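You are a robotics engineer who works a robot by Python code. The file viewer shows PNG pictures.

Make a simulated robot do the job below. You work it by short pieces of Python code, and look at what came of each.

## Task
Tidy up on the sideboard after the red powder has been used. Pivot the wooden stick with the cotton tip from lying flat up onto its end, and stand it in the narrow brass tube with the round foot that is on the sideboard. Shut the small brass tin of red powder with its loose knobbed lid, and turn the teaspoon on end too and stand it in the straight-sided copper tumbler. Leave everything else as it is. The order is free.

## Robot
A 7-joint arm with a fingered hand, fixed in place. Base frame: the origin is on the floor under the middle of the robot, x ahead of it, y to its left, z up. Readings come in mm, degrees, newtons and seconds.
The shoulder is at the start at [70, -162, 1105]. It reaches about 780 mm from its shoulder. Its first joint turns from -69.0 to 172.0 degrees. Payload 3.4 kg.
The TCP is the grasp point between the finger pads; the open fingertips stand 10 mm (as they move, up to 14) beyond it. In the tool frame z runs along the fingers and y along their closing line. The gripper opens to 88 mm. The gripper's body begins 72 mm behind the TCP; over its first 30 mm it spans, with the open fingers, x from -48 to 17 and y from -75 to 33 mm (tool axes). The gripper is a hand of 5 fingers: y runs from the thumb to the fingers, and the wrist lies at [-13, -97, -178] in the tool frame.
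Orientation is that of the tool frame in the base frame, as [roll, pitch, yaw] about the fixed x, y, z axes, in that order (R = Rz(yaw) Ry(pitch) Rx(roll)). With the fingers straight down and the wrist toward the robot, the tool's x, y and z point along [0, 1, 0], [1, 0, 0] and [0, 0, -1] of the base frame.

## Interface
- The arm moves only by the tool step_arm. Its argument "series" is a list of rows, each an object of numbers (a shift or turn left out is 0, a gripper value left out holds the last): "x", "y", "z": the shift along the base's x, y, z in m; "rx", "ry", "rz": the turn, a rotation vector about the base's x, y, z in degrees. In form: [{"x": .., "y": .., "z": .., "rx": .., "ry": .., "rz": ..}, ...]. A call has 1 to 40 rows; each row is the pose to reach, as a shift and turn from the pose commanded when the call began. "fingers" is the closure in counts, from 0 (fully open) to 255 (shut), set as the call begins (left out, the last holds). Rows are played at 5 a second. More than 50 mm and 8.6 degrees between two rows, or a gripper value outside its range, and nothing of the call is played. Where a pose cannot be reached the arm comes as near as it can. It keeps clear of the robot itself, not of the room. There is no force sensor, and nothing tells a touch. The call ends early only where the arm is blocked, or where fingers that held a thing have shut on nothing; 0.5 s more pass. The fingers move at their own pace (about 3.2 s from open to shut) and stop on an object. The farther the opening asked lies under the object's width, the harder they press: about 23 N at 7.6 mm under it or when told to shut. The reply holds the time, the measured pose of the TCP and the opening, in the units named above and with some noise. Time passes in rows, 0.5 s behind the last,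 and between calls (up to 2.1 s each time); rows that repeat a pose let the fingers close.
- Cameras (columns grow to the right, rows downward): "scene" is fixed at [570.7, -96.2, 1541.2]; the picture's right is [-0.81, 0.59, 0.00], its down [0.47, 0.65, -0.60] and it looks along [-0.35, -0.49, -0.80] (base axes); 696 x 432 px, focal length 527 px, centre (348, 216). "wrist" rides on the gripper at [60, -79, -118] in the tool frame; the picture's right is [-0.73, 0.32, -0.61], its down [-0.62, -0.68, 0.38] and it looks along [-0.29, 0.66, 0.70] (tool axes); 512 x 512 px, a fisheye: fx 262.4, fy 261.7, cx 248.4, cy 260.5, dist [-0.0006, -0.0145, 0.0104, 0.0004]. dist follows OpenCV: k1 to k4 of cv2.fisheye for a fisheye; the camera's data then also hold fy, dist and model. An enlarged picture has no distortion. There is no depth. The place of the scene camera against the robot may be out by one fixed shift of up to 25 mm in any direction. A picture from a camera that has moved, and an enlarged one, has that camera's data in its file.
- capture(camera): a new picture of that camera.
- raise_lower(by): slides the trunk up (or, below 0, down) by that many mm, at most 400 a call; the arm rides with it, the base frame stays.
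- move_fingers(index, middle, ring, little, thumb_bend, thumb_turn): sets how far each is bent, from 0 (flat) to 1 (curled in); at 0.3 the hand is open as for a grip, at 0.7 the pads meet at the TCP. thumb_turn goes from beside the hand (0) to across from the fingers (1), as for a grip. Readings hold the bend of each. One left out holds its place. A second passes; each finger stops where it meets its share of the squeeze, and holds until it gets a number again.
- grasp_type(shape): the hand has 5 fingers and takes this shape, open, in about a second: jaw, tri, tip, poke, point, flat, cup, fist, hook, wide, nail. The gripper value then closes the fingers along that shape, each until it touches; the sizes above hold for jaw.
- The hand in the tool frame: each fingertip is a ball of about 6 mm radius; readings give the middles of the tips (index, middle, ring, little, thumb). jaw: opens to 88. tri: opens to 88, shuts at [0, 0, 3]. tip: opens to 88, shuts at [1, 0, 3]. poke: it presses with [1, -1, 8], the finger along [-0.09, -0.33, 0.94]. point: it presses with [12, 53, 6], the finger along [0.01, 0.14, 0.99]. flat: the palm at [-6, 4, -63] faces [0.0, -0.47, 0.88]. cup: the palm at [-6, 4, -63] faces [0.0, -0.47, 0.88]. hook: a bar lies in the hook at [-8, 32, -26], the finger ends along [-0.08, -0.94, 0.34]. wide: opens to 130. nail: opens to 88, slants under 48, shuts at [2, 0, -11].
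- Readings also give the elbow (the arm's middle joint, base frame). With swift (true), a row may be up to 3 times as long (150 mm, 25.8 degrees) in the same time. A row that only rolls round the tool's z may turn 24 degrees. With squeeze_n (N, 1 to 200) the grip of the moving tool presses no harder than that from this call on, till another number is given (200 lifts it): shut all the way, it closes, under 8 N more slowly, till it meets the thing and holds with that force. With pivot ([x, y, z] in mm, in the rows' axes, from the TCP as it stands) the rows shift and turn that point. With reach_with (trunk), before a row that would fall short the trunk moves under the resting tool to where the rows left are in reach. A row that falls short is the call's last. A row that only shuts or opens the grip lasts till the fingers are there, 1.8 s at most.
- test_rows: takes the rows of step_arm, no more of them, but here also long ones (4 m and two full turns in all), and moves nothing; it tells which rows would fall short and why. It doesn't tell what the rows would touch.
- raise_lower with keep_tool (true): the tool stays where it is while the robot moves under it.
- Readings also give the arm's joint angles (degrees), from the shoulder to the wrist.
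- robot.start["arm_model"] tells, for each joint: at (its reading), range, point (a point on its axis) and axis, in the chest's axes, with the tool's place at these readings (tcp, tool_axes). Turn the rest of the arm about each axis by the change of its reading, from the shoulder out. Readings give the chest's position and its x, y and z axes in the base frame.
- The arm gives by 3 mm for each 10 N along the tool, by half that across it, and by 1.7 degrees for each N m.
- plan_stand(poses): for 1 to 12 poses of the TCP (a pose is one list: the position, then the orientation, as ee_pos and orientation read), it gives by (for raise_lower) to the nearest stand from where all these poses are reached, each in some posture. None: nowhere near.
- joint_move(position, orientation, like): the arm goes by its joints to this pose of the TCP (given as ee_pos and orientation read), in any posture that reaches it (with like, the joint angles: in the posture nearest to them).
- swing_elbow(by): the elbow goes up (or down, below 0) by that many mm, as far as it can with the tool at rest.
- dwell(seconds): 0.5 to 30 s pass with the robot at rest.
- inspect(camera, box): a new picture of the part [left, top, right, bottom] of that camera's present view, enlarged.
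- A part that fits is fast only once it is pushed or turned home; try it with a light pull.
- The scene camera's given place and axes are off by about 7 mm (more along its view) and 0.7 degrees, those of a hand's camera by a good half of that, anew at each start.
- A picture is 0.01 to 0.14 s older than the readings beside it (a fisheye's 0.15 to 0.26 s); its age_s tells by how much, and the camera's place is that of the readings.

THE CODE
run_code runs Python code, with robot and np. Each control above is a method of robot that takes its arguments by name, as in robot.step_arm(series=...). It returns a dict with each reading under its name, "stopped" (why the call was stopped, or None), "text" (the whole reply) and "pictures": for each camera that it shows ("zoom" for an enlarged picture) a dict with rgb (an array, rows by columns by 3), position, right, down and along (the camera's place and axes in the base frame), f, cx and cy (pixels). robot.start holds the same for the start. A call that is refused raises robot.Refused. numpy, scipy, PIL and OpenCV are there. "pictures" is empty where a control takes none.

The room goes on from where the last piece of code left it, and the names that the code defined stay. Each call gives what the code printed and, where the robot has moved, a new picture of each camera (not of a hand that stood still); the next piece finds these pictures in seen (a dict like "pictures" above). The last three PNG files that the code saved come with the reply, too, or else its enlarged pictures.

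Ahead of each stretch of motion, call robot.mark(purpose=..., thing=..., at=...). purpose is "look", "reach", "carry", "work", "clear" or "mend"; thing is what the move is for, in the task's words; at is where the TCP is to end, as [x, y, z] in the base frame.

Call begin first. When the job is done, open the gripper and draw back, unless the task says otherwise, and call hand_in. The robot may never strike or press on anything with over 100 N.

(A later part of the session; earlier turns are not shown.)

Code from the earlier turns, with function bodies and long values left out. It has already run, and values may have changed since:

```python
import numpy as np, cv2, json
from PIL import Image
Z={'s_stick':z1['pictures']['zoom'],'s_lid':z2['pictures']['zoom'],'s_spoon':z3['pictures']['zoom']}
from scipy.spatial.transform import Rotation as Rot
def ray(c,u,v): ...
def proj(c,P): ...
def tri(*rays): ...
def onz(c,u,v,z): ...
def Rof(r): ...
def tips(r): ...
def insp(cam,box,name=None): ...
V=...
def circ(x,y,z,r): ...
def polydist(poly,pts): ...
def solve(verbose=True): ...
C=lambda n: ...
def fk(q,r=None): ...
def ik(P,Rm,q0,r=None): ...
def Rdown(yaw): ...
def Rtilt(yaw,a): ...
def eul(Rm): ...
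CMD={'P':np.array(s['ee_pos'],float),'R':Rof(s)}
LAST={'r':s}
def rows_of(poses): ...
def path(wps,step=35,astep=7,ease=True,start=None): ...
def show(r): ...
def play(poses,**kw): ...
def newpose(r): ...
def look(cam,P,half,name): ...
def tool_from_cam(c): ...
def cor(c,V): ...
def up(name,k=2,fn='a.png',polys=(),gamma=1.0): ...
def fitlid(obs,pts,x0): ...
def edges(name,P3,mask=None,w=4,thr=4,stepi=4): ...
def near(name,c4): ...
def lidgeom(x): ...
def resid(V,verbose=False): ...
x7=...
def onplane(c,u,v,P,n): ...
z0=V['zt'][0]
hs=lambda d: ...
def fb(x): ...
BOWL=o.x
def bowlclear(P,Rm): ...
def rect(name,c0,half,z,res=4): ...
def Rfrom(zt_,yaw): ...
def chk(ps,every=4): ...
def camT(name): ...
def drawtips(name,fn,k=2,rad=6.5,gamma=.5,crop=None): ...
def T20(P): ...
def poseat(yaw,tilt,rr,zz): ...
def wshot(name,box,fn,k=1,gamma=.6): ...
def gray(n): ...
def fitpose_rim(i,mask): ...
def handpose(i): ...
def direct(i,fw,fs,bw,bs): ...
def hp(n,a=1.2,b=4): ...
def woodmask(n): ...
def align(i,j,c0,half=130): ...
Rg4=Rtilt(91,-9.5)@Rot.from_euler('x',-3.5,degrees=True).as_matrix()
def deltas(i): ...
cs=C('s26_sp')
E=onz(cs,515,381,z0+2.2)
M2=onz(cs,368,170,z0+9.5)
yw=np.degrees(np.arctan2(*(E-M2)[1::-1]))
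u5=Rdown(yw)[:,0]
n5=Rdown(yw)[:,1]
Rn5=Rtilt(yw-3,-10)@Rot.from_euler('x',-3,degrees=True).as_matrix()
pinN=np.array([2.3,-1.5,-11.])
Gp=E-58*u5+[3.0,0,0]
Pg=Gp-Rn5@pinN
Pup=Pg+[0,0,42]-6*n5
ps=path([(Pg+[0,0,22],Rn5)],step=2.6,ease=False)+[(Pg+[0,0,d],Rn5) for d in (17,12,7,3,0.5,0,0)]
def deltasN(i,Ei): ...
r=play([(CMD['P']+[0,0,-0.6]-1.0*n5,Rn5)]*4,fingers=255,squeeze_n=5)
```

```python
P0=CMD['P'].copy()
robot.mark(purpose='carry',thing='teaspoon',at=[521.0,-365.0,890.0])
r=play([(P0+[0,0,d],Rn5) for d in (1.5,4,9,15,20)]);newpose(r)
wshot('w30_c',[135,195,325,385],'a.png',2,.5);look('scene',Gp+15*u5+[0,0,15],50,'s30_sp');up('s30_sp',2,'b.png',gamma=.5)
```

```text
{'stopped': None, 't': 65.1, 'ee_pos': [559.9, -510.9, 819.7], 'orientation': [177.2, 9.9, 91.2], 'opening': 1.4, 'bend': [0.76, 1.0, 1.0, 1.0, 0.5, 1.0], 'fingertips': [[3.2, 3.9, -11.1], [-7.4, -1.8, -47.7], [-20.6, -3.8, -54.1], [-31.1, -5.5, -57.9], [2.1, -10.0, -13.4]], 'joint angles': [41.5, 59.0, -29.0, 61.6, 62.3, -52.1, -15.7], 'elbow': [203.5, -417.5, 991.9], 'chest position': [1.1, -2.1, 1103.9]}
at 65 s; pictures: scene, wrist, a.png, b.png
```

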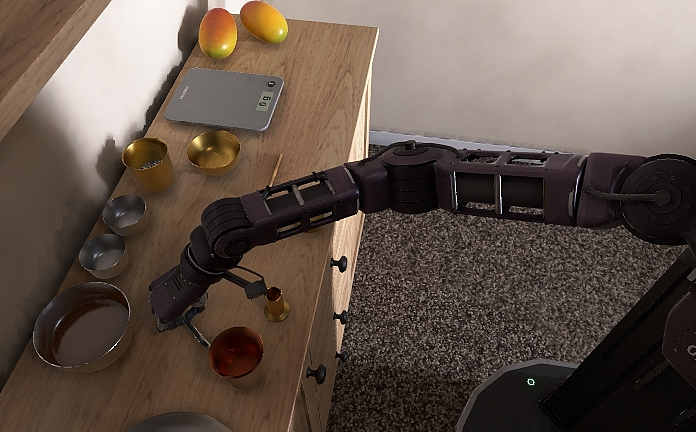

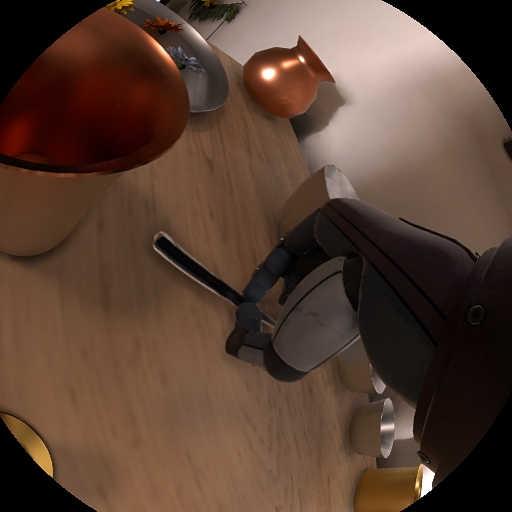

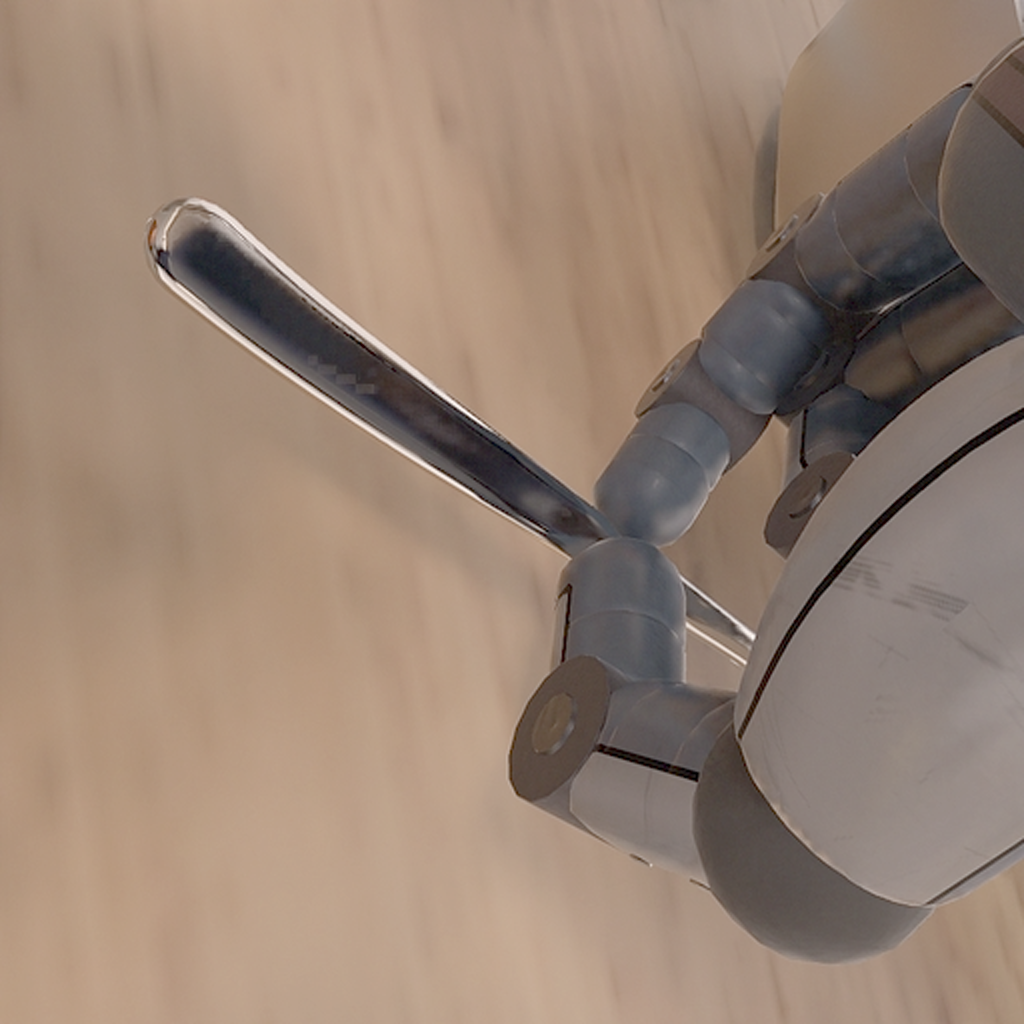

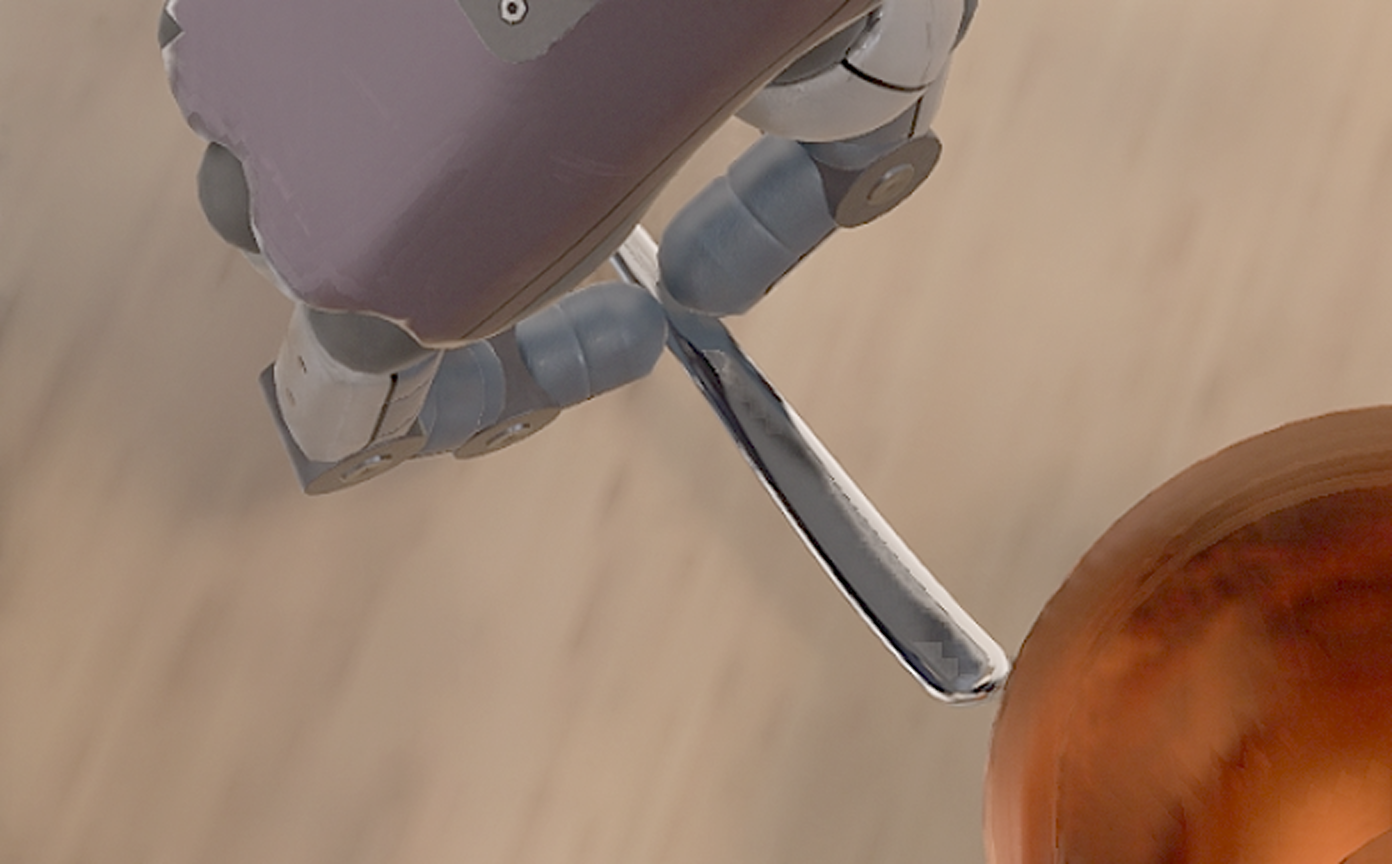

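```python
pinT=np.array([2.5,-3,-8.]);uT=Rn5.T@u5;zT=Rn5.T@[0,0,1.];nT=Rn5.T@n5
def spt(d,w=0,dh=0): return pinT-(d-58)*uT+w*nT+(np.interp(d,[0,12,25,40,56,78,85,93,138],[2.2,1.3,2.3,5.3,8.7,12.7,13.8,12.9,11.5])-9.05+dh)*zT
SP=np.array([spt(138),spt(132,7),spt(132,-7),spt(122,12.5),spt(122,-12.5),spt(110,14.5),spt(110,-14.5),spt(100,11),spt(100,-11),spt(112,0,-12),spt(125,0,-8.5),spt(100,0,-9),spt(85),spt(70),spt(58),spt(45),spt(30),spt(15),spt(0)])
tipT=SP[0]
HS=np.array([(3,8,-11,8),(4,20,-16,7),(6,29,-32,7.5),(2,-14,-13,9),(-3,-30,-20,10),(0,-42,-50,12),(-7,0,-31,7),(-7,10,-28,7),(-7,20,-26,7.5),(-21,-2,-37,7),(-21,8,-33,7),(-22,18,-30,7.5),(-31,-4,-43,7),(-33,5,-41,7),(-35,14,-39,7.5),(-36,16,-57,8),(-38,18,-76,10),(-38,0,-85,12),(-38,-25,-100,12),(-35,-50,-125,14)],float)
TC=np.array([V['tumb'][0]+2.6,V['tumb'][1]-0.3,0])
prof=np.array([(0,802.5),(22.5,802.5),(23.5,806),(32,869),(36.6,876.4)])
def tumdist(W):
    q=np.stack([np.linalg.norm(W[:,:2]-TC[:2],axis=1),W[:,2]],1);return np.abs(polydist(prof,q))
def clear(P,Rm): return (tumdist(P+HS[:,:3]@Rm.T)-HS[:,3]).min(),tumdist(P+SP@Rm.T).min()
def poseat(yaw,tilt,rr,zz,lat=0):
    Rm=Rtilt(yaw,tilt);u=Rdown(yaw)[:,0];n=Rdown(yaw)[:,1]
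    return TC+rr*u+lat*n+[0,0,zz]-Rm@pinT,Rm
for tilt in (45,50,55,60,70):
    best=None
    for rr in range(-5,40,3):
        for lat in (-9,-6,-3,0):
            zz=925
            while True:
                P,Rm=poseat(85,tilt,rr,zz-1,lat);a,b=clear(P,Rm)
                if a<4.5 or b<3: break
                zz-=1
            P,Rm=poseat(85,tilt,rr,zz,lat);tp=P+Rm@tipT
            if np.linalg.norm(tp[:2]-TC[:2])<22 and(best is None or tp[2]<best[0]): best=(tp[2],rr,lat,zz,tp[:2]-TC[:2])
    print(tilt,best)
```

```text
45 (np.float64(821.8190696049577), 31, 0, 886, array([  2.11, -16.93]))
50 (np.float64(818.9071613570824), 31, -9, 887, array([ -6.35, -10.4 ]))
55 (np.float64(816.5134807268597), 37, -9, 888, array([-5.29,  1.65]))
60 (np.float64(821.663855673046), 34, -9, 896, array([-5.,  5.]))
70 (np.float64(825.6792161184803), -5, -3, 904, array([ -1.26, -21.06]))
at 65 s; pictures: none, as the robot has not moved
```

```python
P0=CMD['P'].copy()
wp=[(P0+[0,0,35],Rn5),(P0+[-4,14,74],Rtilt(90,-6)),(P0+[-17,70,88],Rtilt(87,0)),poseat(85,8,46,916,-5),poseat(84,28,41,902,-6),poseat(82,50,30,889,-7)]
ps=path(wp,step=13,astep=4.5);print(len(ps))
print([tuple(np.round(clear(*p),0).astype(int).tolist()) for p in ps])
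chk(ps,3)
```

```text
29
[(62, 37), (62, 35), (64, 33), (69, 28), (67, 22), (64, 23), (61, 26), (54, 30), (47, 32), (40, 35), (36, 38), (34, 39), (34, 36), (37, 26), (37, 18), (35, 16), (35, 19), (35, 19), (36, 17), (34, 11), (30, 7), (26, 5), (22, 6), (19, 7), (16, 8), (13, 10), (11, 11), (8, 10), (6, 10)]
0 [ 560. -512.  825.] [ 42.  60. -29.  62.  63. -52. -16.] 0.0 el [ 202. -421.  994.] wr [ 453. -496.  997.] tip [ 562. -588.  835.]
3 [ 560. -511.  863.] [ 46.  61. -29.  64.  63. -59. -15.] 0.0 el [ 204. -426. 1009.] wr [ 455. -497. 1036.] tip [ 562. -587.  872.]
6 [ 555. -495.  895.] [ 50.  62. -29.  67.  64. -67. -10.] 0.0 el [ 208. -427. 1021.] wr [ 458. -490. 1073.] tip [ 555. -572.  898.]
9 [ 547. -459.  905.] [ 47.  64. -27.  77.  65. -69.   1.] 0.0 el [ 196. -433. 1021.] wr [ 449. -463. 1083.] tip [ 544. -536.  904.]
12 [ 538. -418.  907.] [ 43.  65. -27.  86.  65. -70.  12.] 0.0 el [ 186. -437. 1018.] wr [ 440. -430. 1084.] tip [ 534. -494.  901.]
15 [ 529. -371.  908.] [ 40.  66. -26.  96.  63. -71.  23.] 0.0 el [ 181. -438. 1014.] wr [ 430. -392. 1084.] tip [ 523. -447.  897.]
18 [ 524. -350.  908.] [ 38.  66. -25.  99.  65. -71.  27.] 0.0 el [ 178. -438. 1011.] wr [ 424. -381. 1081.] tip [ 518. -425.  892.]
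21 [ 524. -351.  899.] [ 31.  66. -19.  93.  77. -63.  23.] 0.0 el [ 164. -440. 1004.] wr [ 420. -419. 1059.] tip [ 518. -420.  867.]
24 [ 524. -353.  890.] [ 25.  64. -13.  86.  90. -58.  16.] 0.0 el [ 155. -437.  988.] wr [ 414. -454. 1028.] tip [ 517. -414.  843.]
27 [ 523. -359.  883.] [ 20.  60.  -6.  78. 102. -59.   8.] 0.0 el [ 153. -427.  967.] wr [ 408. -485.  993.] tip [ 517. -407.  824.]
28 [ 523. -360.  882.] [ 20.  59.  -5.  77. 104. -59.   7.] 0.0 el [ 153. -425.  963.] wr [ 407. -489.  987.] tip [ 517. -406.  821.]
every row is in reach
fingertips at the last pose, as now bent (base frame): [[527.0, -365.0, 891.0], [516.0, -399.0, 907.0], [512.0, -412.0, 900.0], [510.0, -421.0, 895.0], [513.0, -365.0, 891.0]]
at 65 s; pictures: scene, wrist
```

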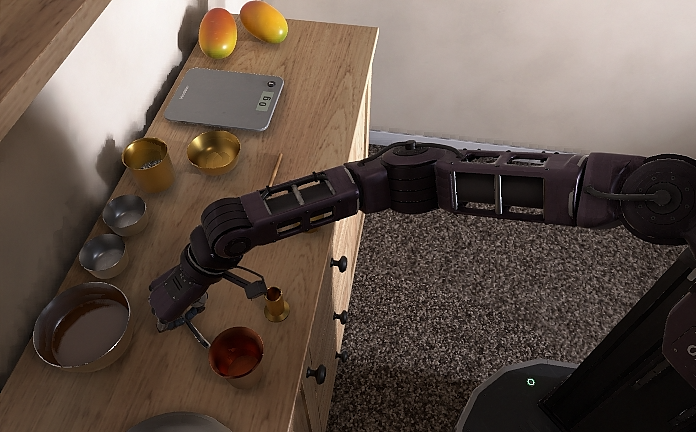

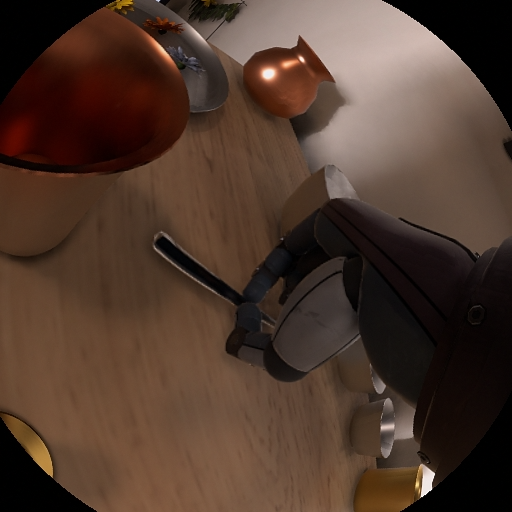

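```python
wp=[(P0+[0,0,35],Rn5),(P0+[-4,14,74],Rtilt(90,-6)),(P0+[-17,70,88],Rtilt(87,0)),poseat(85,10,49,917,-5)]
r=play(path(wp,step=13,astep=4.5));newpose(r)
wshot('w31_c',[135,195,325,385],'a.png',1,.5);look('scene',TC+[0,20,890],65,'s31_sp');up('s31_sp',1,'b.png',gamma=.6)
```

```text
{'stopped': None, 't': 69.6, 'ee_pos': [525.1, -345.7, 909.6], 'orientation': [-180.0, -10.2, 85.0], 'opening': 1.4, 'bend': [0.76, 1.0, 1.0, 1.0, 0.5, 1.0], 'fingertips': [[3.2, 3.9, -11.1], [-7.4, -1.8, -47.7], [-20.6, -3.8, -54.1], [-31.1, -5.5, -57.9], [2.1, -10.0, -13.4]], 'joint angles': [39.1, 65.4, -26.1, 98.9, 65.4, -70.3, 28.2], 'elbow': [179.8, -438.2, 1013.0], 'chest position': [1.0, -1.9, 1104.4]}
at 70 s; pictures: scene, wrist, a.png, b.png
```

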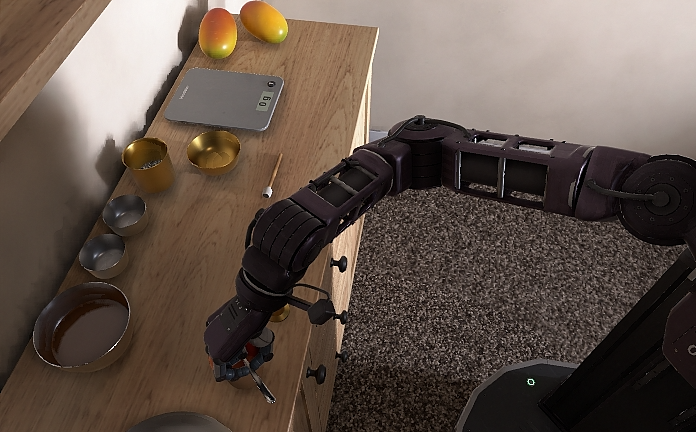

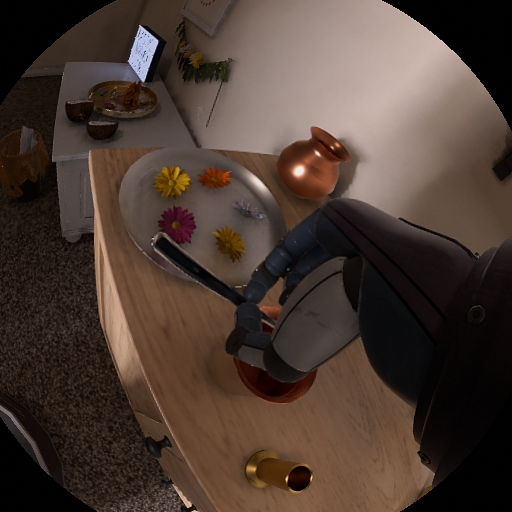

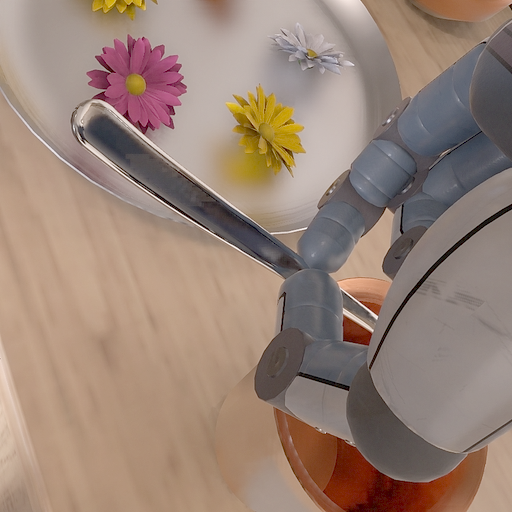

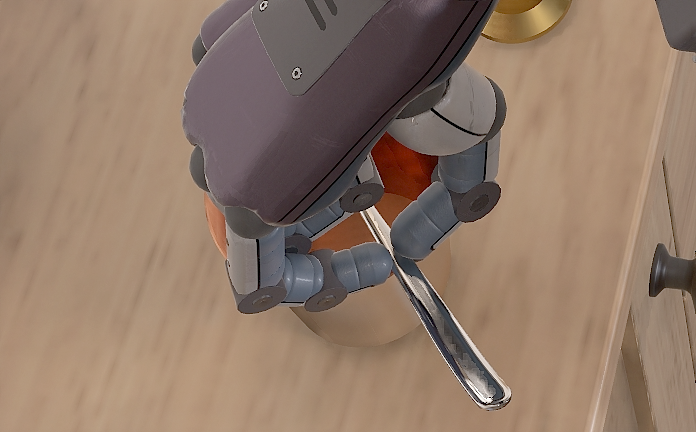

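```python
V['pn31']=np.zeros(6)
def overlay(name,fn,k=2,off=np.array([-2.6,.3,0])):
    im=cv2.resize((255*(Z[name]['rgb']/255.)**.6).astype(np.uint8),None,fx=k,fy=k,interpolation=cv2.INTER_CUBIC);P,Rm=CMD['P'],CMD['R']
    rim=circ(TC[0],TC[1],876.4,36.6)
    if Z[name]['cam']=='wrist': c=camT(name);sp_=SP;rim=(rim-P)@Rm;hs_=HS[:,:3]
    else: c=C(name);sp_=P+off+SP@Rm.T;rim=rim+off;hs_=P+off+HS[:,:3]@Rm.T
    for pts,col,rad in ((rim[::2],(0,255,0),1),(sp_,(0,255,255),3),(hs_,(255,255,0),3)):
        for u in proj(c,pts): cv2.circle(im,(int((u[0]+.5)*k),int((u[1]+.5)*k)),rad,col,-1)
    Image.fromarray(im).save(fn)
overlay('w31','a.png');overlay('s31_sp','b.png')
```

```text
at 70 s; pictures: a.png, b.png
```

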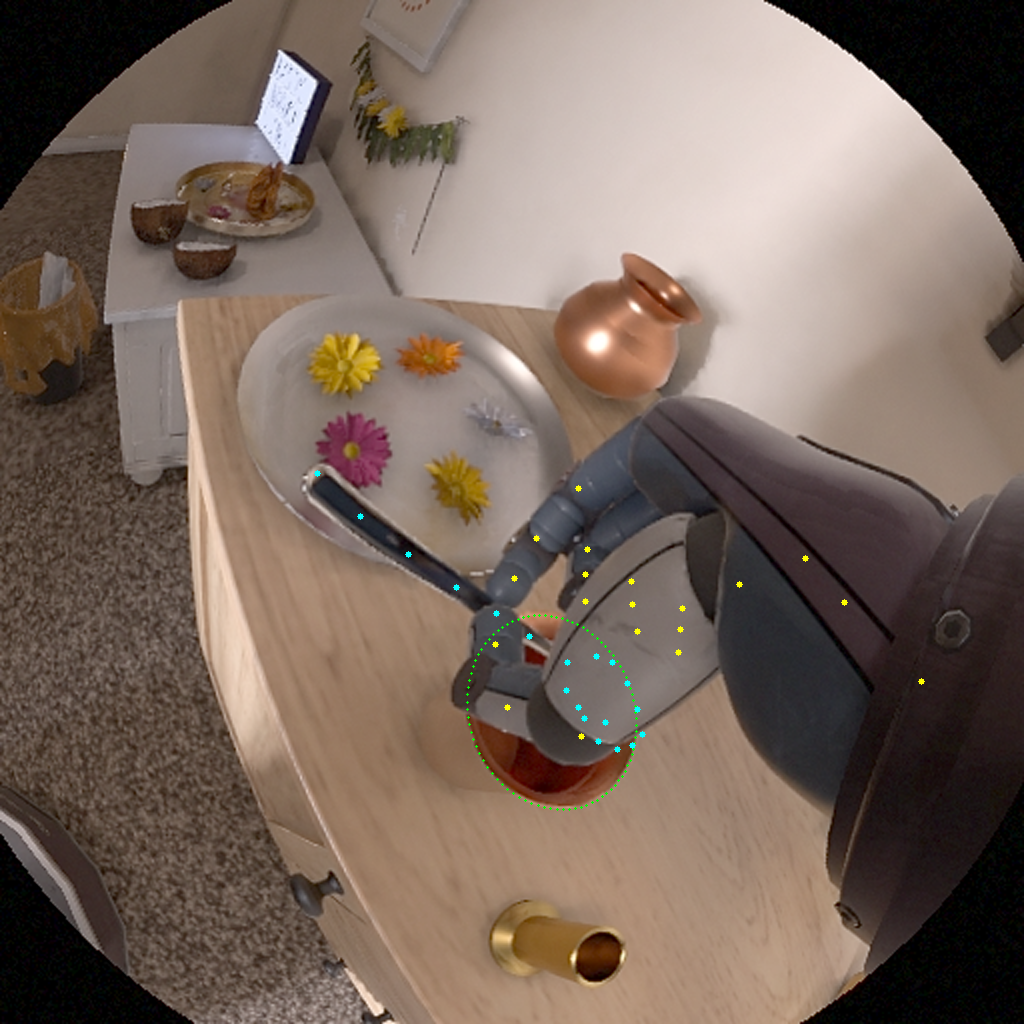

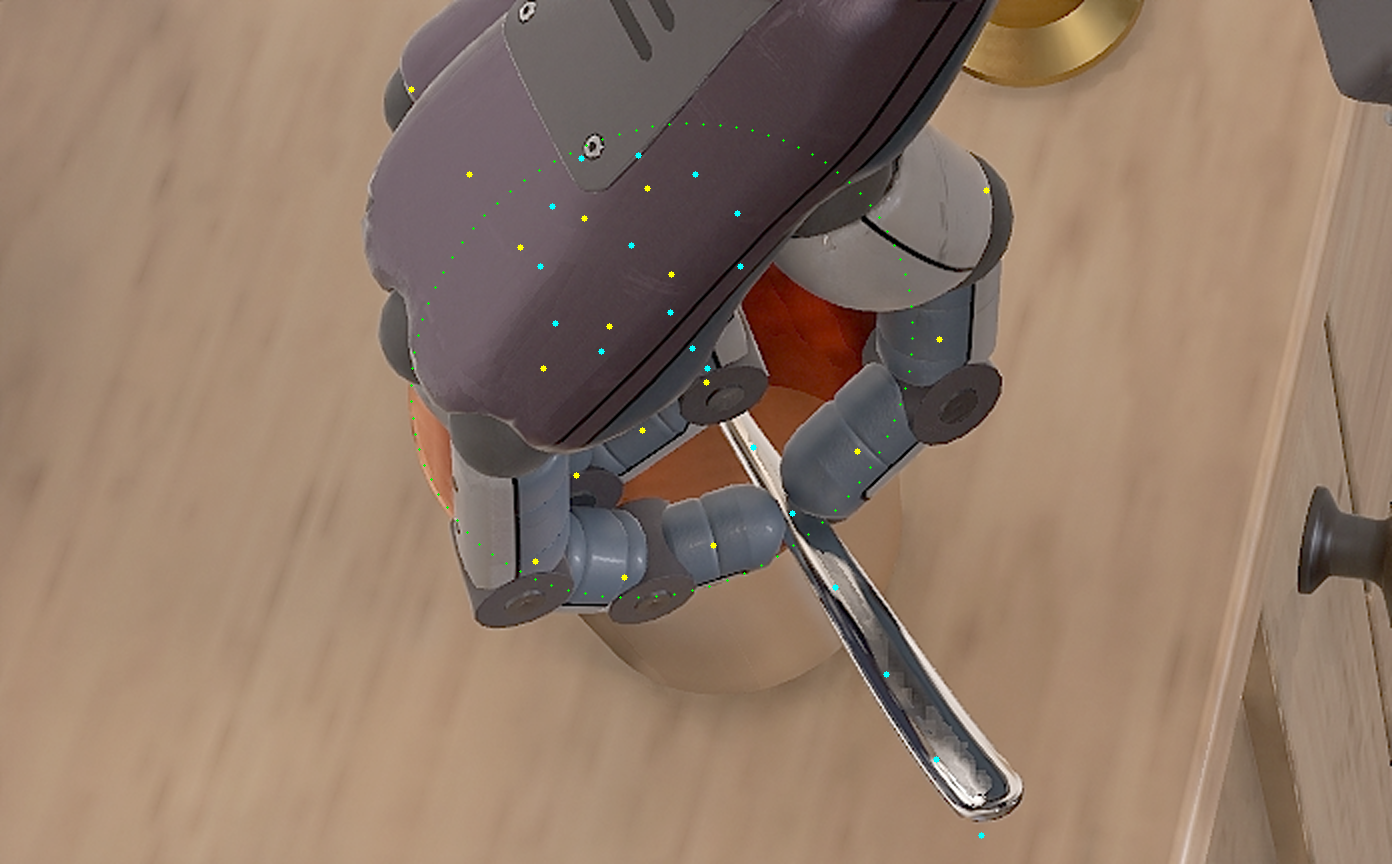

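```python
wp=[poseat(84,30,42,902,-6),poseat(82,52,29,889.5,-7)]
ps=path(wp,step=10,astep=4.5);print([tuple(np.round(clear(*p),0).astype(int).tolist()) for p in ps])
robot.mark(purpose='carry',thing='teaspoon',at=wp[-1][0].tolist())
r=play(ps);newpose(r)
wshot('w32_c',[135,195,365,425],'a.png',1,.5);look('scene',TC+[0,10,880],65,'s32_sp');overlay('s32_sp','b.png')
```

```text
[(36, 15), (32, 11), (28, 8), (25, 8), (22, 9), (19, 9), (16, 10), (13, 11), (11, 11), (8, 10), (5, 10)]
{'stopped': None, 't': 72.5, 'ee_pos': [524.3, -360.3, 882.9], 'orientation': [179.8, -52.1, 82.3], 'opening': 1.4, 'bend': [0.76, 1.0, 1.0, 1.0, 0.5, 1.0], 'fingertips': [[3.2, 3.9, -11.1], [-7.4, -1.8, -47.7], [-20.6, -3.8, -54.1], [-31.1, -5.5, -57.9], [2.1, -10.0, -13.4]], 'joint angles': [21.1, 59.4, -7.2, 75.4, 106.8, -58.5, 5.8], 'elbow': [154.3, -427.8, 965.5], 'chest position': [0.8, -2.0, 1104.4]}
at 73 s; pictures: scene, wrist, a.png, b.png
```

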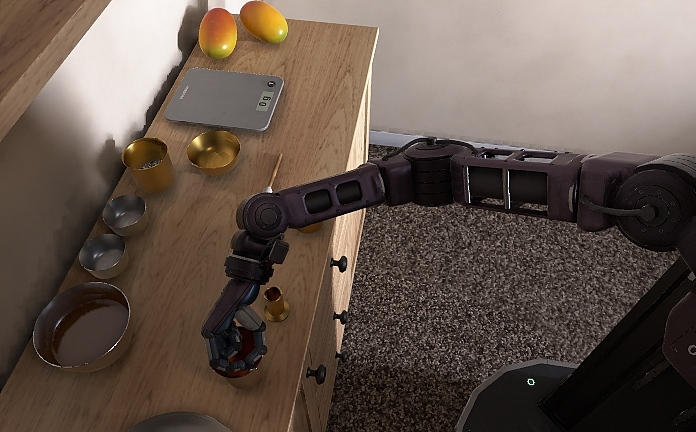

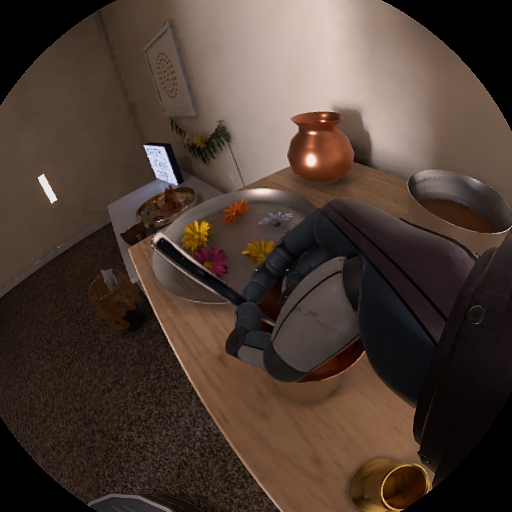

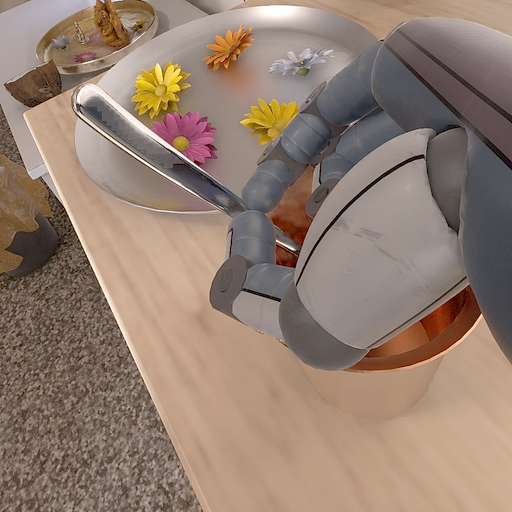

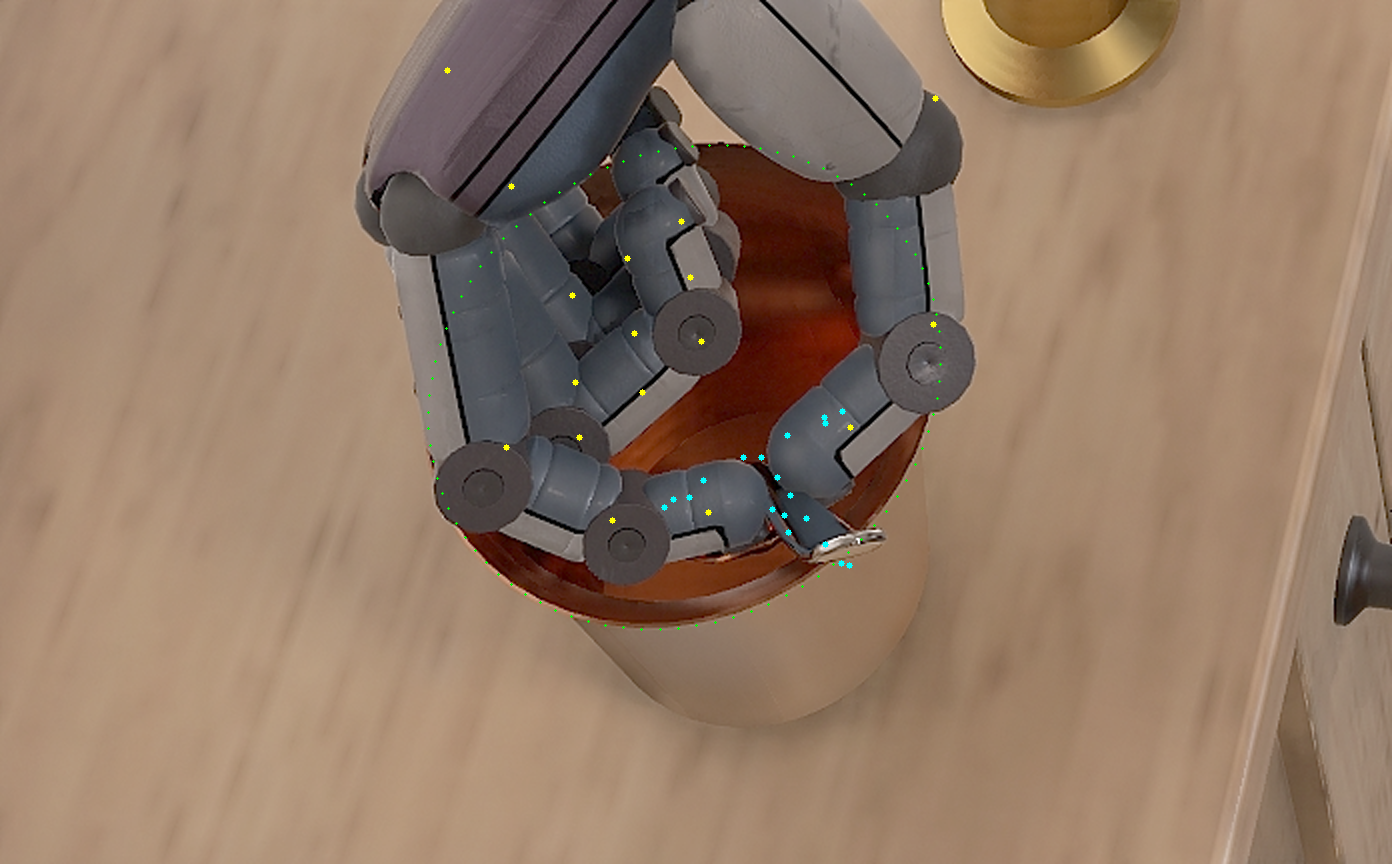

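```python
robot.mark(purpose='clear',thing='teaspoon',at=[510.0,-420.0,950.0])
r=play([(CMD['P'],CMD['R'])]*2,fingers=195);newpose(r)
wshot('w33_c',[135,195,365,425],'a.png',1,.5);look('scene',TC+[0,10,880],65,'s33_sp');up('s33_sp',1,'b.png',gamma=.6)
```

```text
{'stopped': None, 't': 74.1, 'ee_pos': [524.3, -360.0, 882.5], 'orientation': [180.0, -52.1, 82.1], 'opening': 20.5, 'bend': [0.71, 0.93, 0.96, 0.94, 0.5, 1.0], 'fingertips': [[2.0, 16.2, -10.6], [-6.5, -2.8, -40.6], [-20.4, -4.6, -47.6], [-30.4, -6.8, -48.7], [1.5, -16.8, -11.4]], 'joint angles': [21.0, 59.4, -7.2, 75.4, 106.8, -58.5, 5.9], 'elbow': [154.3, -427.8, 965.5], 'chest position': [0.7, -2.0, 1104.4]}
at 74 s; pictures: scene, wrist, a.png, b.png
```

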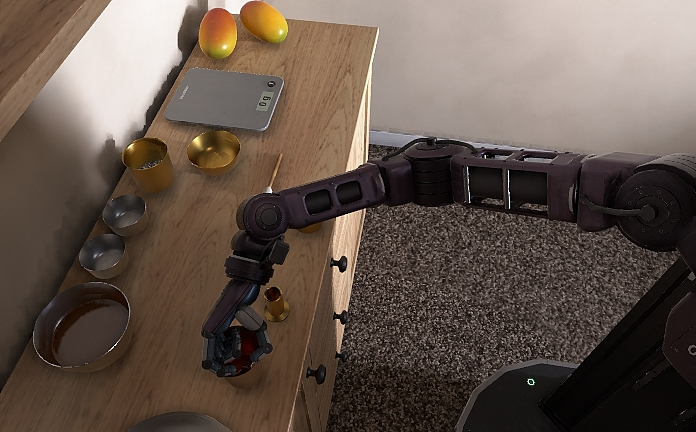

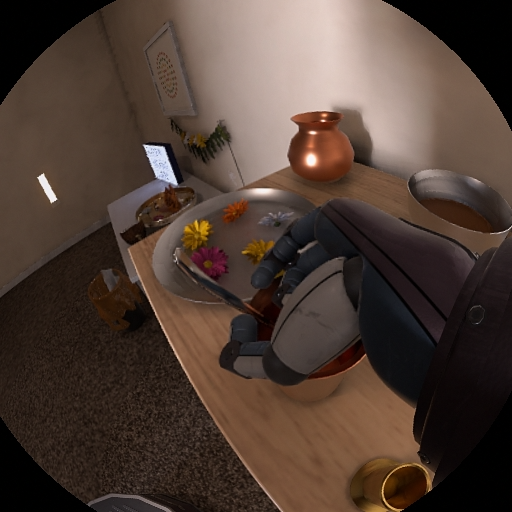

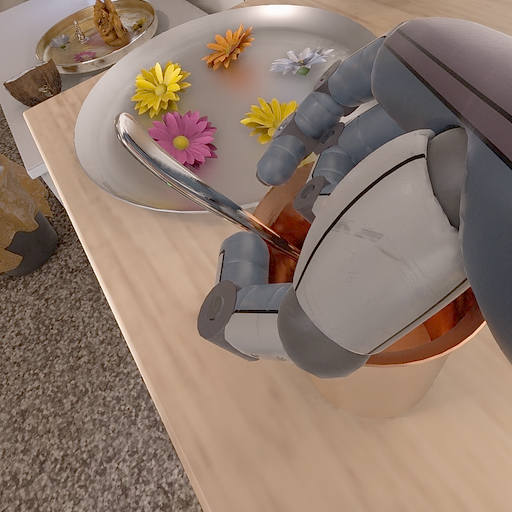

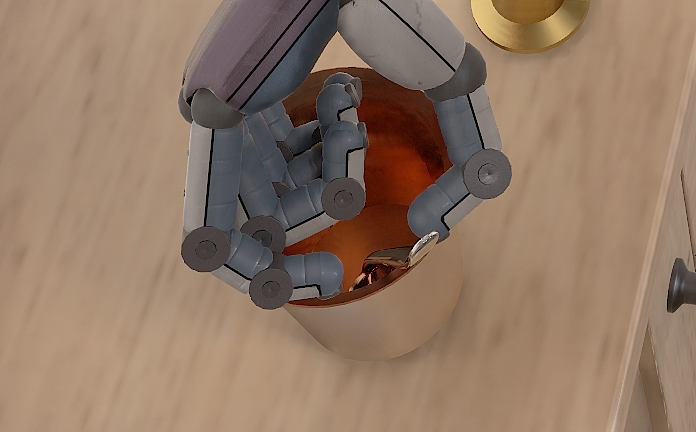

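```python
sv=V['stick_c']-V['stick_w'];kyaw=np.degrees(np.arctan2(sv[1],sv[0]));ku=Rdown(kyaw)[:,0];kn=Rdown(kyaw)[:,1];print(kyaw,np.linalg.norm(sv))
for n,pts in [('w1_stick',[(163,130),(154,139),(173,122),(195,196),(213,178),(243,262),(266,240)]),('s_stick',[(260,203),(253,200),(267,204),(268,150),(286,153)])]:
    for a in pts:
        P=onz(C(n),*a,807.5);print(n,a,round((P-V['stick_w'])@ku,1),round((P-V['stick_w'])@kn,1))
Rk=Rdown(kyaw)
Gk=V['stick_w']+73*ku;Pk=Gk-Rk@np.array([2.3,-1.5,0])+[0.5,-1.5,0];Pk[2]=799
P0,R0=CMD['P'].copy(),CMD['R'].copy()
ps1=path([(P0-30*R0[:,2]+[0,0,12],R0)],step=9,ease=False)
ps2=path([(P0+[-25,-85,70],Rtilt(72,38)),([385,-610,925],Rtilt(52,10)),(Pk+[0,0,75],Rk)],step=24,astep=6,start=ps1[-1])
chk(ps1+ps2,3)
Rt=Rtilt(42,82);pinK=np.array([2.5,-3,-8.5]);Pt=np.array([*V['tube'][:2],945])-Rt@pinK
ps3=path([(Pk,Rk),(Pk+[0,0,50],Rk),(Pk+[45,70,130],Rtilt(44,35)),(Pt,Rt),(Pt-[0,0,65],Rt)],step=30,astep=8,start=ps2[-1])
q=np.array(LAST['r']['joint angles'])
for i,(P,Rm) in enumerate(ps1+ps2+ps3):
    q,e=ik(P,Rm,q,LAST['r'])
    if i>=len(ps1+ps2) and i%2==0: pts=fk(q,LAST['r'])[2];print(P.round(0),q.round(0),round(e,1),'el',pts[3].round(0),'wr',pts[5].round(0))
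print(robot.test_rows(series=rows_of((ps1+ps2+ps3)[1::2]))['text'])
```

```text
44.74915578063703 109.93688081780613
w1_stick (163, 130) 86.7 1.2
w1_stick (154, 139) 88.5 -2.6
w1_stick (173, 122) 84.6 5.1
w1_stick (195, 196) 71.2 -3.9
w1_stick (213, 178) 67.3 3.7
w1_stick (243, 262) 50.8 -5.3
w1_stick (266, 240) 45.1 4.3
s_stick (260, 203) 86.9 -0.7
s_stick (253, 200) 85.7 2.6
s_stick (267, 204) 86.9 -3.8
s_stick (268, 150) 57.1 3.5
s_stick (286, 153) 57.4 -4.6
0 [ 522. -365.  889.] [ 21.  60.  -6.  75. 108. -60.   5.] 0.0 el [ 154. -428.  968.] wr [ 406. -498.  988.] tip [ 517. -409.  826.]
3 [ 520. -379.  907.] [ 23.  62.  -6.  73. 109. -62.   5.] 0.0 el [ 155. -432.  979.] wr [ 404. -512. 1006.] tip [ 515. -423.  844.]
6 [ 511. -412.  938.] [ 22.  69.  -5.  77. 106. -61.  11.] 0.0 el [ 139. -449. 1011.] wr [ 387. -524. 1054.] tip [ 500. -462.  881.]
9 [ 486. -470.  952.] [  9.  80.   2.  80. 102. -56.  17.] 0.0 el [ 108. -466. 1059.] wr [ 358. -538. 1093.] tip [ 464. -528.  906.]
12 [ 448. -530.  944.] [ -8.  77.  26.  80.  86. -64.  19.] 0.0 el [  88. -465. 1045.] wr [ 326. -561. 1104.] tip [ 416. -591.  910.]
15 [ 404. -588.  931.] [-16.  73.  40.  80.  72. -70.  18.] 0.0 el [  71. -462. 1027.] wr [ 294. -579. 1102.] tip [ 362. -648.  909.]
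18 [ 359. -638.  913.] [-21.  69.  48.  78.  63. -72.  14.] 0.0 el [  57. -458. 1014.] wr [ 264. -600. 1088.] tip [ 311. -695.  900.]
21 [ 312. -681.  880.] [-25.  66.  52.  73.  57. -69.   9.] 0.0 el [  41. -452. 1001.] wr [ 232. -624. 1058.] tip [ 258. -735.  875.]
22 [ 303. -687.  874.] [-26.  65.  53.  73.  56. -68.   8.] 0.0 el [  39. -451.  999.] wr [ 226. -627. 1052.] tip [ 249. -742.  870.]
every row is in reach
fingertips at the last pose, as now bent (base frame): [[317.0, -696.0, 884.0], [297.0, -689.0, 914.0], [286.0, -697.0, 921.0], [278.0, -702.0, 923.0], [294.0, -672.0, 886.0]]
[ 303. -687.  811.] [-22.  61.  44.  68.  55. -59.   7.] 0.0 el [  41. -442.  976.] wr [ 226. -627.  989.]
[ 303. -687.  819.] [-23.  62.  45.  69.  55. -60.   7.] 0.0 el [  40. -443.  978.] wr [ 226. -627.  996.]
[ 308. -681.  874.] [-23.  64.  55.  70.  61. -69.   5.] 0.0 el [  41. -448.  990.] wr [ 212. -639. 1048.]
[ 330. -647.  914.] [-20.  62.  60.  73.  69. -75.  10.] 0.0 el [  44. -446.  984.] wr [ 203. -636. 1072.]
[ 355. -607.  931.] [-15.  57.  61.  78.  75. -75.  18.] 0.0 el [  46. -434.  959.] wr [ 201. -620. 1062.]
[ 388. -546.  936.] [-11.  48.  58.  90.  78. -72.  29.] 0.0 el [  49. -408.  918.] wr [ 213. -577. 1034.]
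[ 421. -483.  940.] [ -7.  38.  54. 100.  77. -65.  38.] 0.0 el [  61. -370.  875.] wr [ 232. -525.  999.]
[ 439. -449.  941.] [ -3.  29.  52. 102.  80. -60.  38.] 0.0 el [  76. -329.  843.] wr [ 242. -496.  958.]
[ 439. -449.  895.] [ -3.  24.  52.  96.  84. -58.  27.] 0.0 el [  76. -307.  831.] wr [ 242. -496.  908.]
every row is in reach
fingertips at the last pose, as now bent (base frame): [[443.0, -466.0, 879.0], [408.0, -473.0, 875.0], [400.0, -477.0, 862.0], [396.0, -478.0, 853.0], [420.0, -443.0, 880.0]]
at 74 s; pictures: scene, wrist
```

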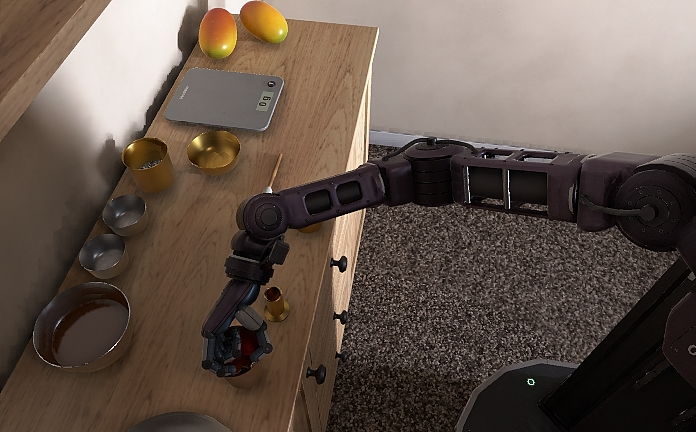

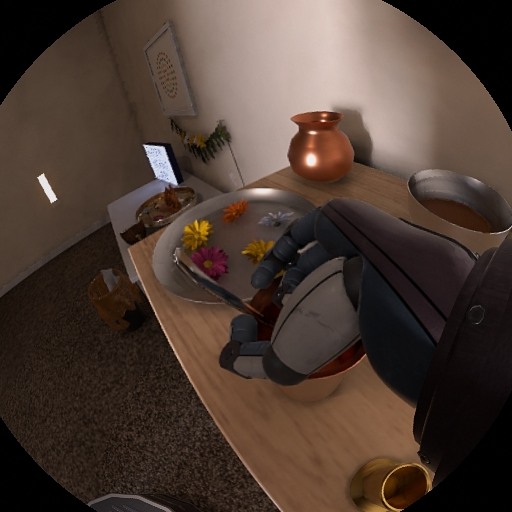

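```python
psA=path([(P0-30*R0[:,2]+[0,0,12],R0)],step=9,ease=False)
psA+=path([(P0+[-22,-75,62],Rtilt(74,42))],step=18,astep=6,start=psA[-1],ease=False)
robot.mark(purpose='clear',thing='teaspoon',at=psA[-1][0].tolist())
r=play(psA)
if not r['stopped'] and r['joint angles'][1]<78:
    robot.mark(purpose='reach',thing='wooden stick with the cotton tip',at=Pk.tolist())
    r=play(path([([385,-610,920],Rtilt(52,12)),(Pk+[0,0,70],Rk)],step=22,astep=6))
newpose(r)
look('wrist',Gk,55,'w34_st');look('scene',TC+[0,10,865],70,'s34_tu');look('wrist',[*V['tin'][:2],835],45,'w34_tin')
```

```text
{'stopped': None, 't': 76.3, 'ee_pos': [503.1, -432.9, 945.4], 'orientation': [179.6, -42.1, 74.5], 'opening': 20.5, 'bend': [0.71, 0.93, 0.95, 0.96, 0.5, 1.0], 'fingertips': [[2.0, 16.2, -10.6], [-6.5, -3.1, -38.9], [-20.6, -6.2, -47.3], [-30.3, -6.9, -50.8], [1.5, -16.8, -11.4]], 'joint angles': [18.0, 73.8, -4.0, 78.8, 105.4, -57.6, 13.5], 'elbow': [125.0, -457.1, 1030.1], 'chest position': [-0.1, -2.2, 1104.9]}
{'stopped': None, 't': 80.8, 'ee_pos': [304.2, -686.9, 869.7], 'orientation': [180.0, -0.2, 44.9], 'opening': 20.5, 'bend': [0.71, 0.93, 0.95, 0.96, 0.5, 1.0], 'fingertips': [[2.0, 16.2, -10.6], [-6.5, -3.1, -38.9], [-20.6, -6.2, -47.3], [-30.3, -6.9, -50.8], [1.5, -16.8, -11.4]], 'joint angles': [-30.5, 66.0, 53.1, 73.8, 57.7, -65.7, 10.3], 'elbow': [30.8, -453.3, 1004.0], 'chest position': [-0.5, -2.5, 1104.8]}
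at 81 s; pictures: scene, wrist, 254_zoom.png, 255_zoom.png, 257_zoom.png
```

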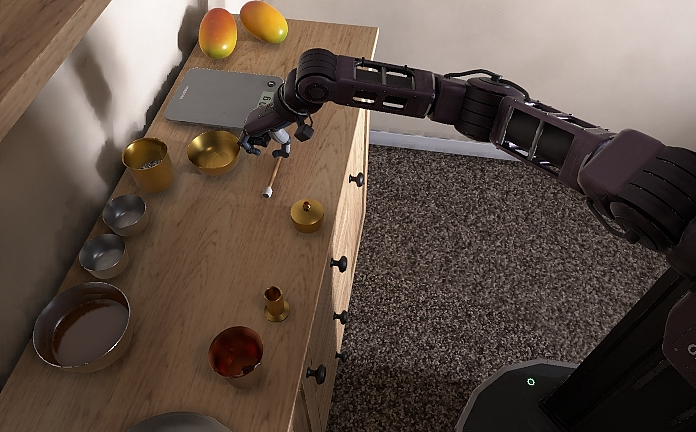

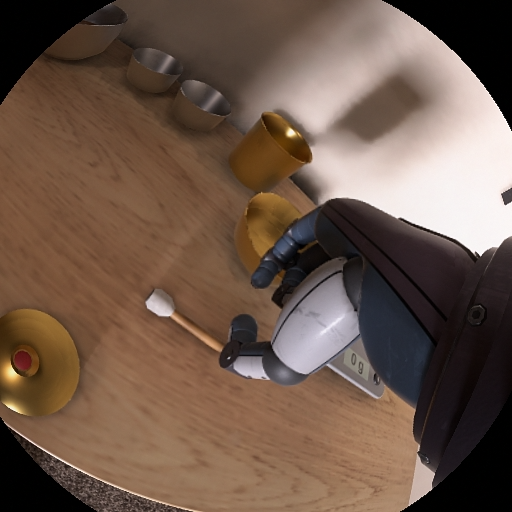

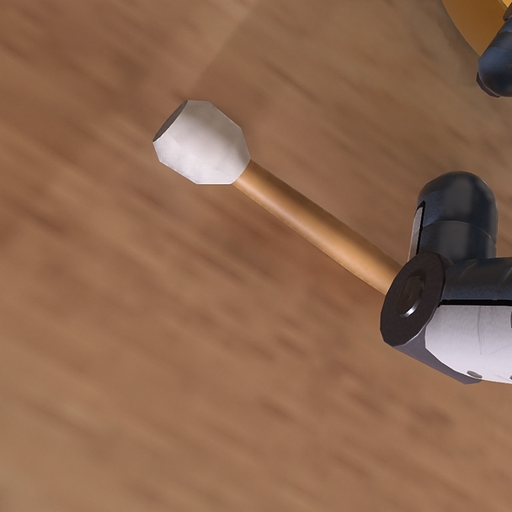

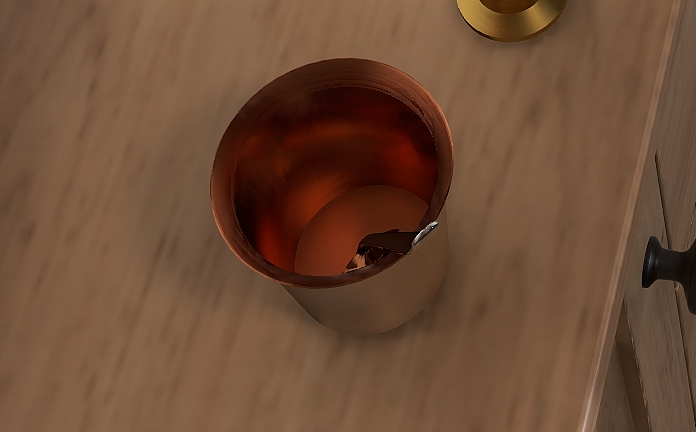

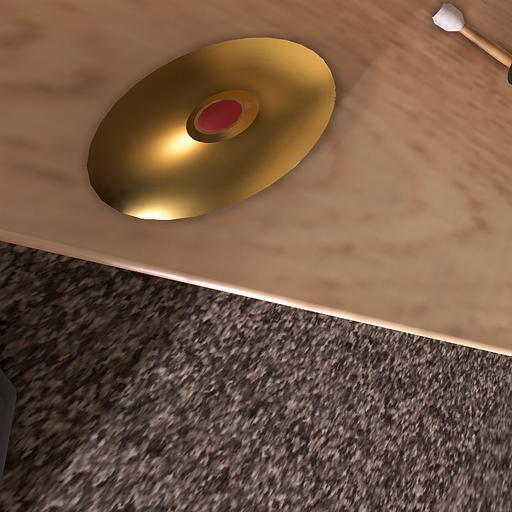

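```python
V['pn34']=np.zeros(6)
for a,zz in [((170,121),809.3),((241,171),808.3),((320,224),807.3),((392,277),806.2)]:
    P=onz(C('w34_st'),*a,zz);o,d=ray(camT('w34_st'),*a);o=CMD['P']+Rk@o;d=Rk@d;Q=o+d*(zz-o[2])/d[2]
    print(a,P,round((P-V['stick_w'])@ku,1),round((P-V['stick_w'])@kn,1),'cmd frame',round((Q-V['stick_w'])@ku,1),round((Q-V['stick_w'])@kn,1))
print('planned pinch',(Pk+Rk@np.array([2.3,-1.5,0])-V['stick_w'])@ku,(Pk+Rk@np.array([2.3,-1.5,0])-V['stick_w'])@kn)
print('knob',onz(C('w34_tin'),220,116,852.9),x7[:2])
```

```text
(170, 121) [ 331.3  -656.67  809.3 ] 111.2 0.8 cmd frame 111.4 2.1
(241, 171) [ 316.95 -671.2   808.3 ] 90.8 1.1 cmd frame 90.9 2.3
(320, 224) [ 300.23 -688.8   807.3 ] 66.5 1.8 cmd frame 66.7 3.0
(392, 277) [ 282.5  -706.01  806.2 ] 41.8 1.5 cmd frame 42.0 2.7
planned pinch 72.2990914840648 1.417295753288437
knob [ 297.22 -569.3   852.9 ] [ 296.3  -568.93]
at 81 s; pictures: none, as the robot has not moved
```

```python
Rk2=Rtilt(kyaw,2)@Rot.from_euler('x',-2,degrees=True).as_matrix()
Pk=Pk+1.4*kn+0.4*ku;Pk[2]=797.3
robot.mark(purpose='reach',thing='wooden stick with the cotton tip',at=Pk.tolist())
r=play([(Pk+[0,0,d],Rk2) for d in (65,54,42,30,20,12,6,2,0)]);newpose(r)
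look('wrist',Gk,42,'w35_st');look('scene',Gk+[0,0,10],50,'s35_st')
print(CMD['P'],tool_from_cam(Z['w35'])[0])
```

```text
{'stopped': None, 't': 82.9, 'ee_pos': [304.5, -686.2, 796.3], 'orientation': [178.3, -2.0, 44.9], 'opening': 20.5, 'bend': [0.71, 0.93, 0.95, 0.96, 0.5, 1.0], 'fingertips': [[2.0, 16.2, -10.6], [-6.5, -3.1, -38.9], [-20.6, -6.2, -47.3], [-30.3, -6.9, -50.8], [1.5, -16.8, -11.4]], 'joint angles': [-26.5, 61.6, 42.5, 68.7, 58.3, -53.1, 8.5], 'elbow': [28.8, -442.8, 976.7], 'chest position': [-0.5, -2.5, 1104.6]}
[ 304.74 -687.88  797.3 ] [ 303.28 -685.5   796.97]
at 83 s; pictures: scene, wrist, 261_zoom.png, 262_zoom.png
```

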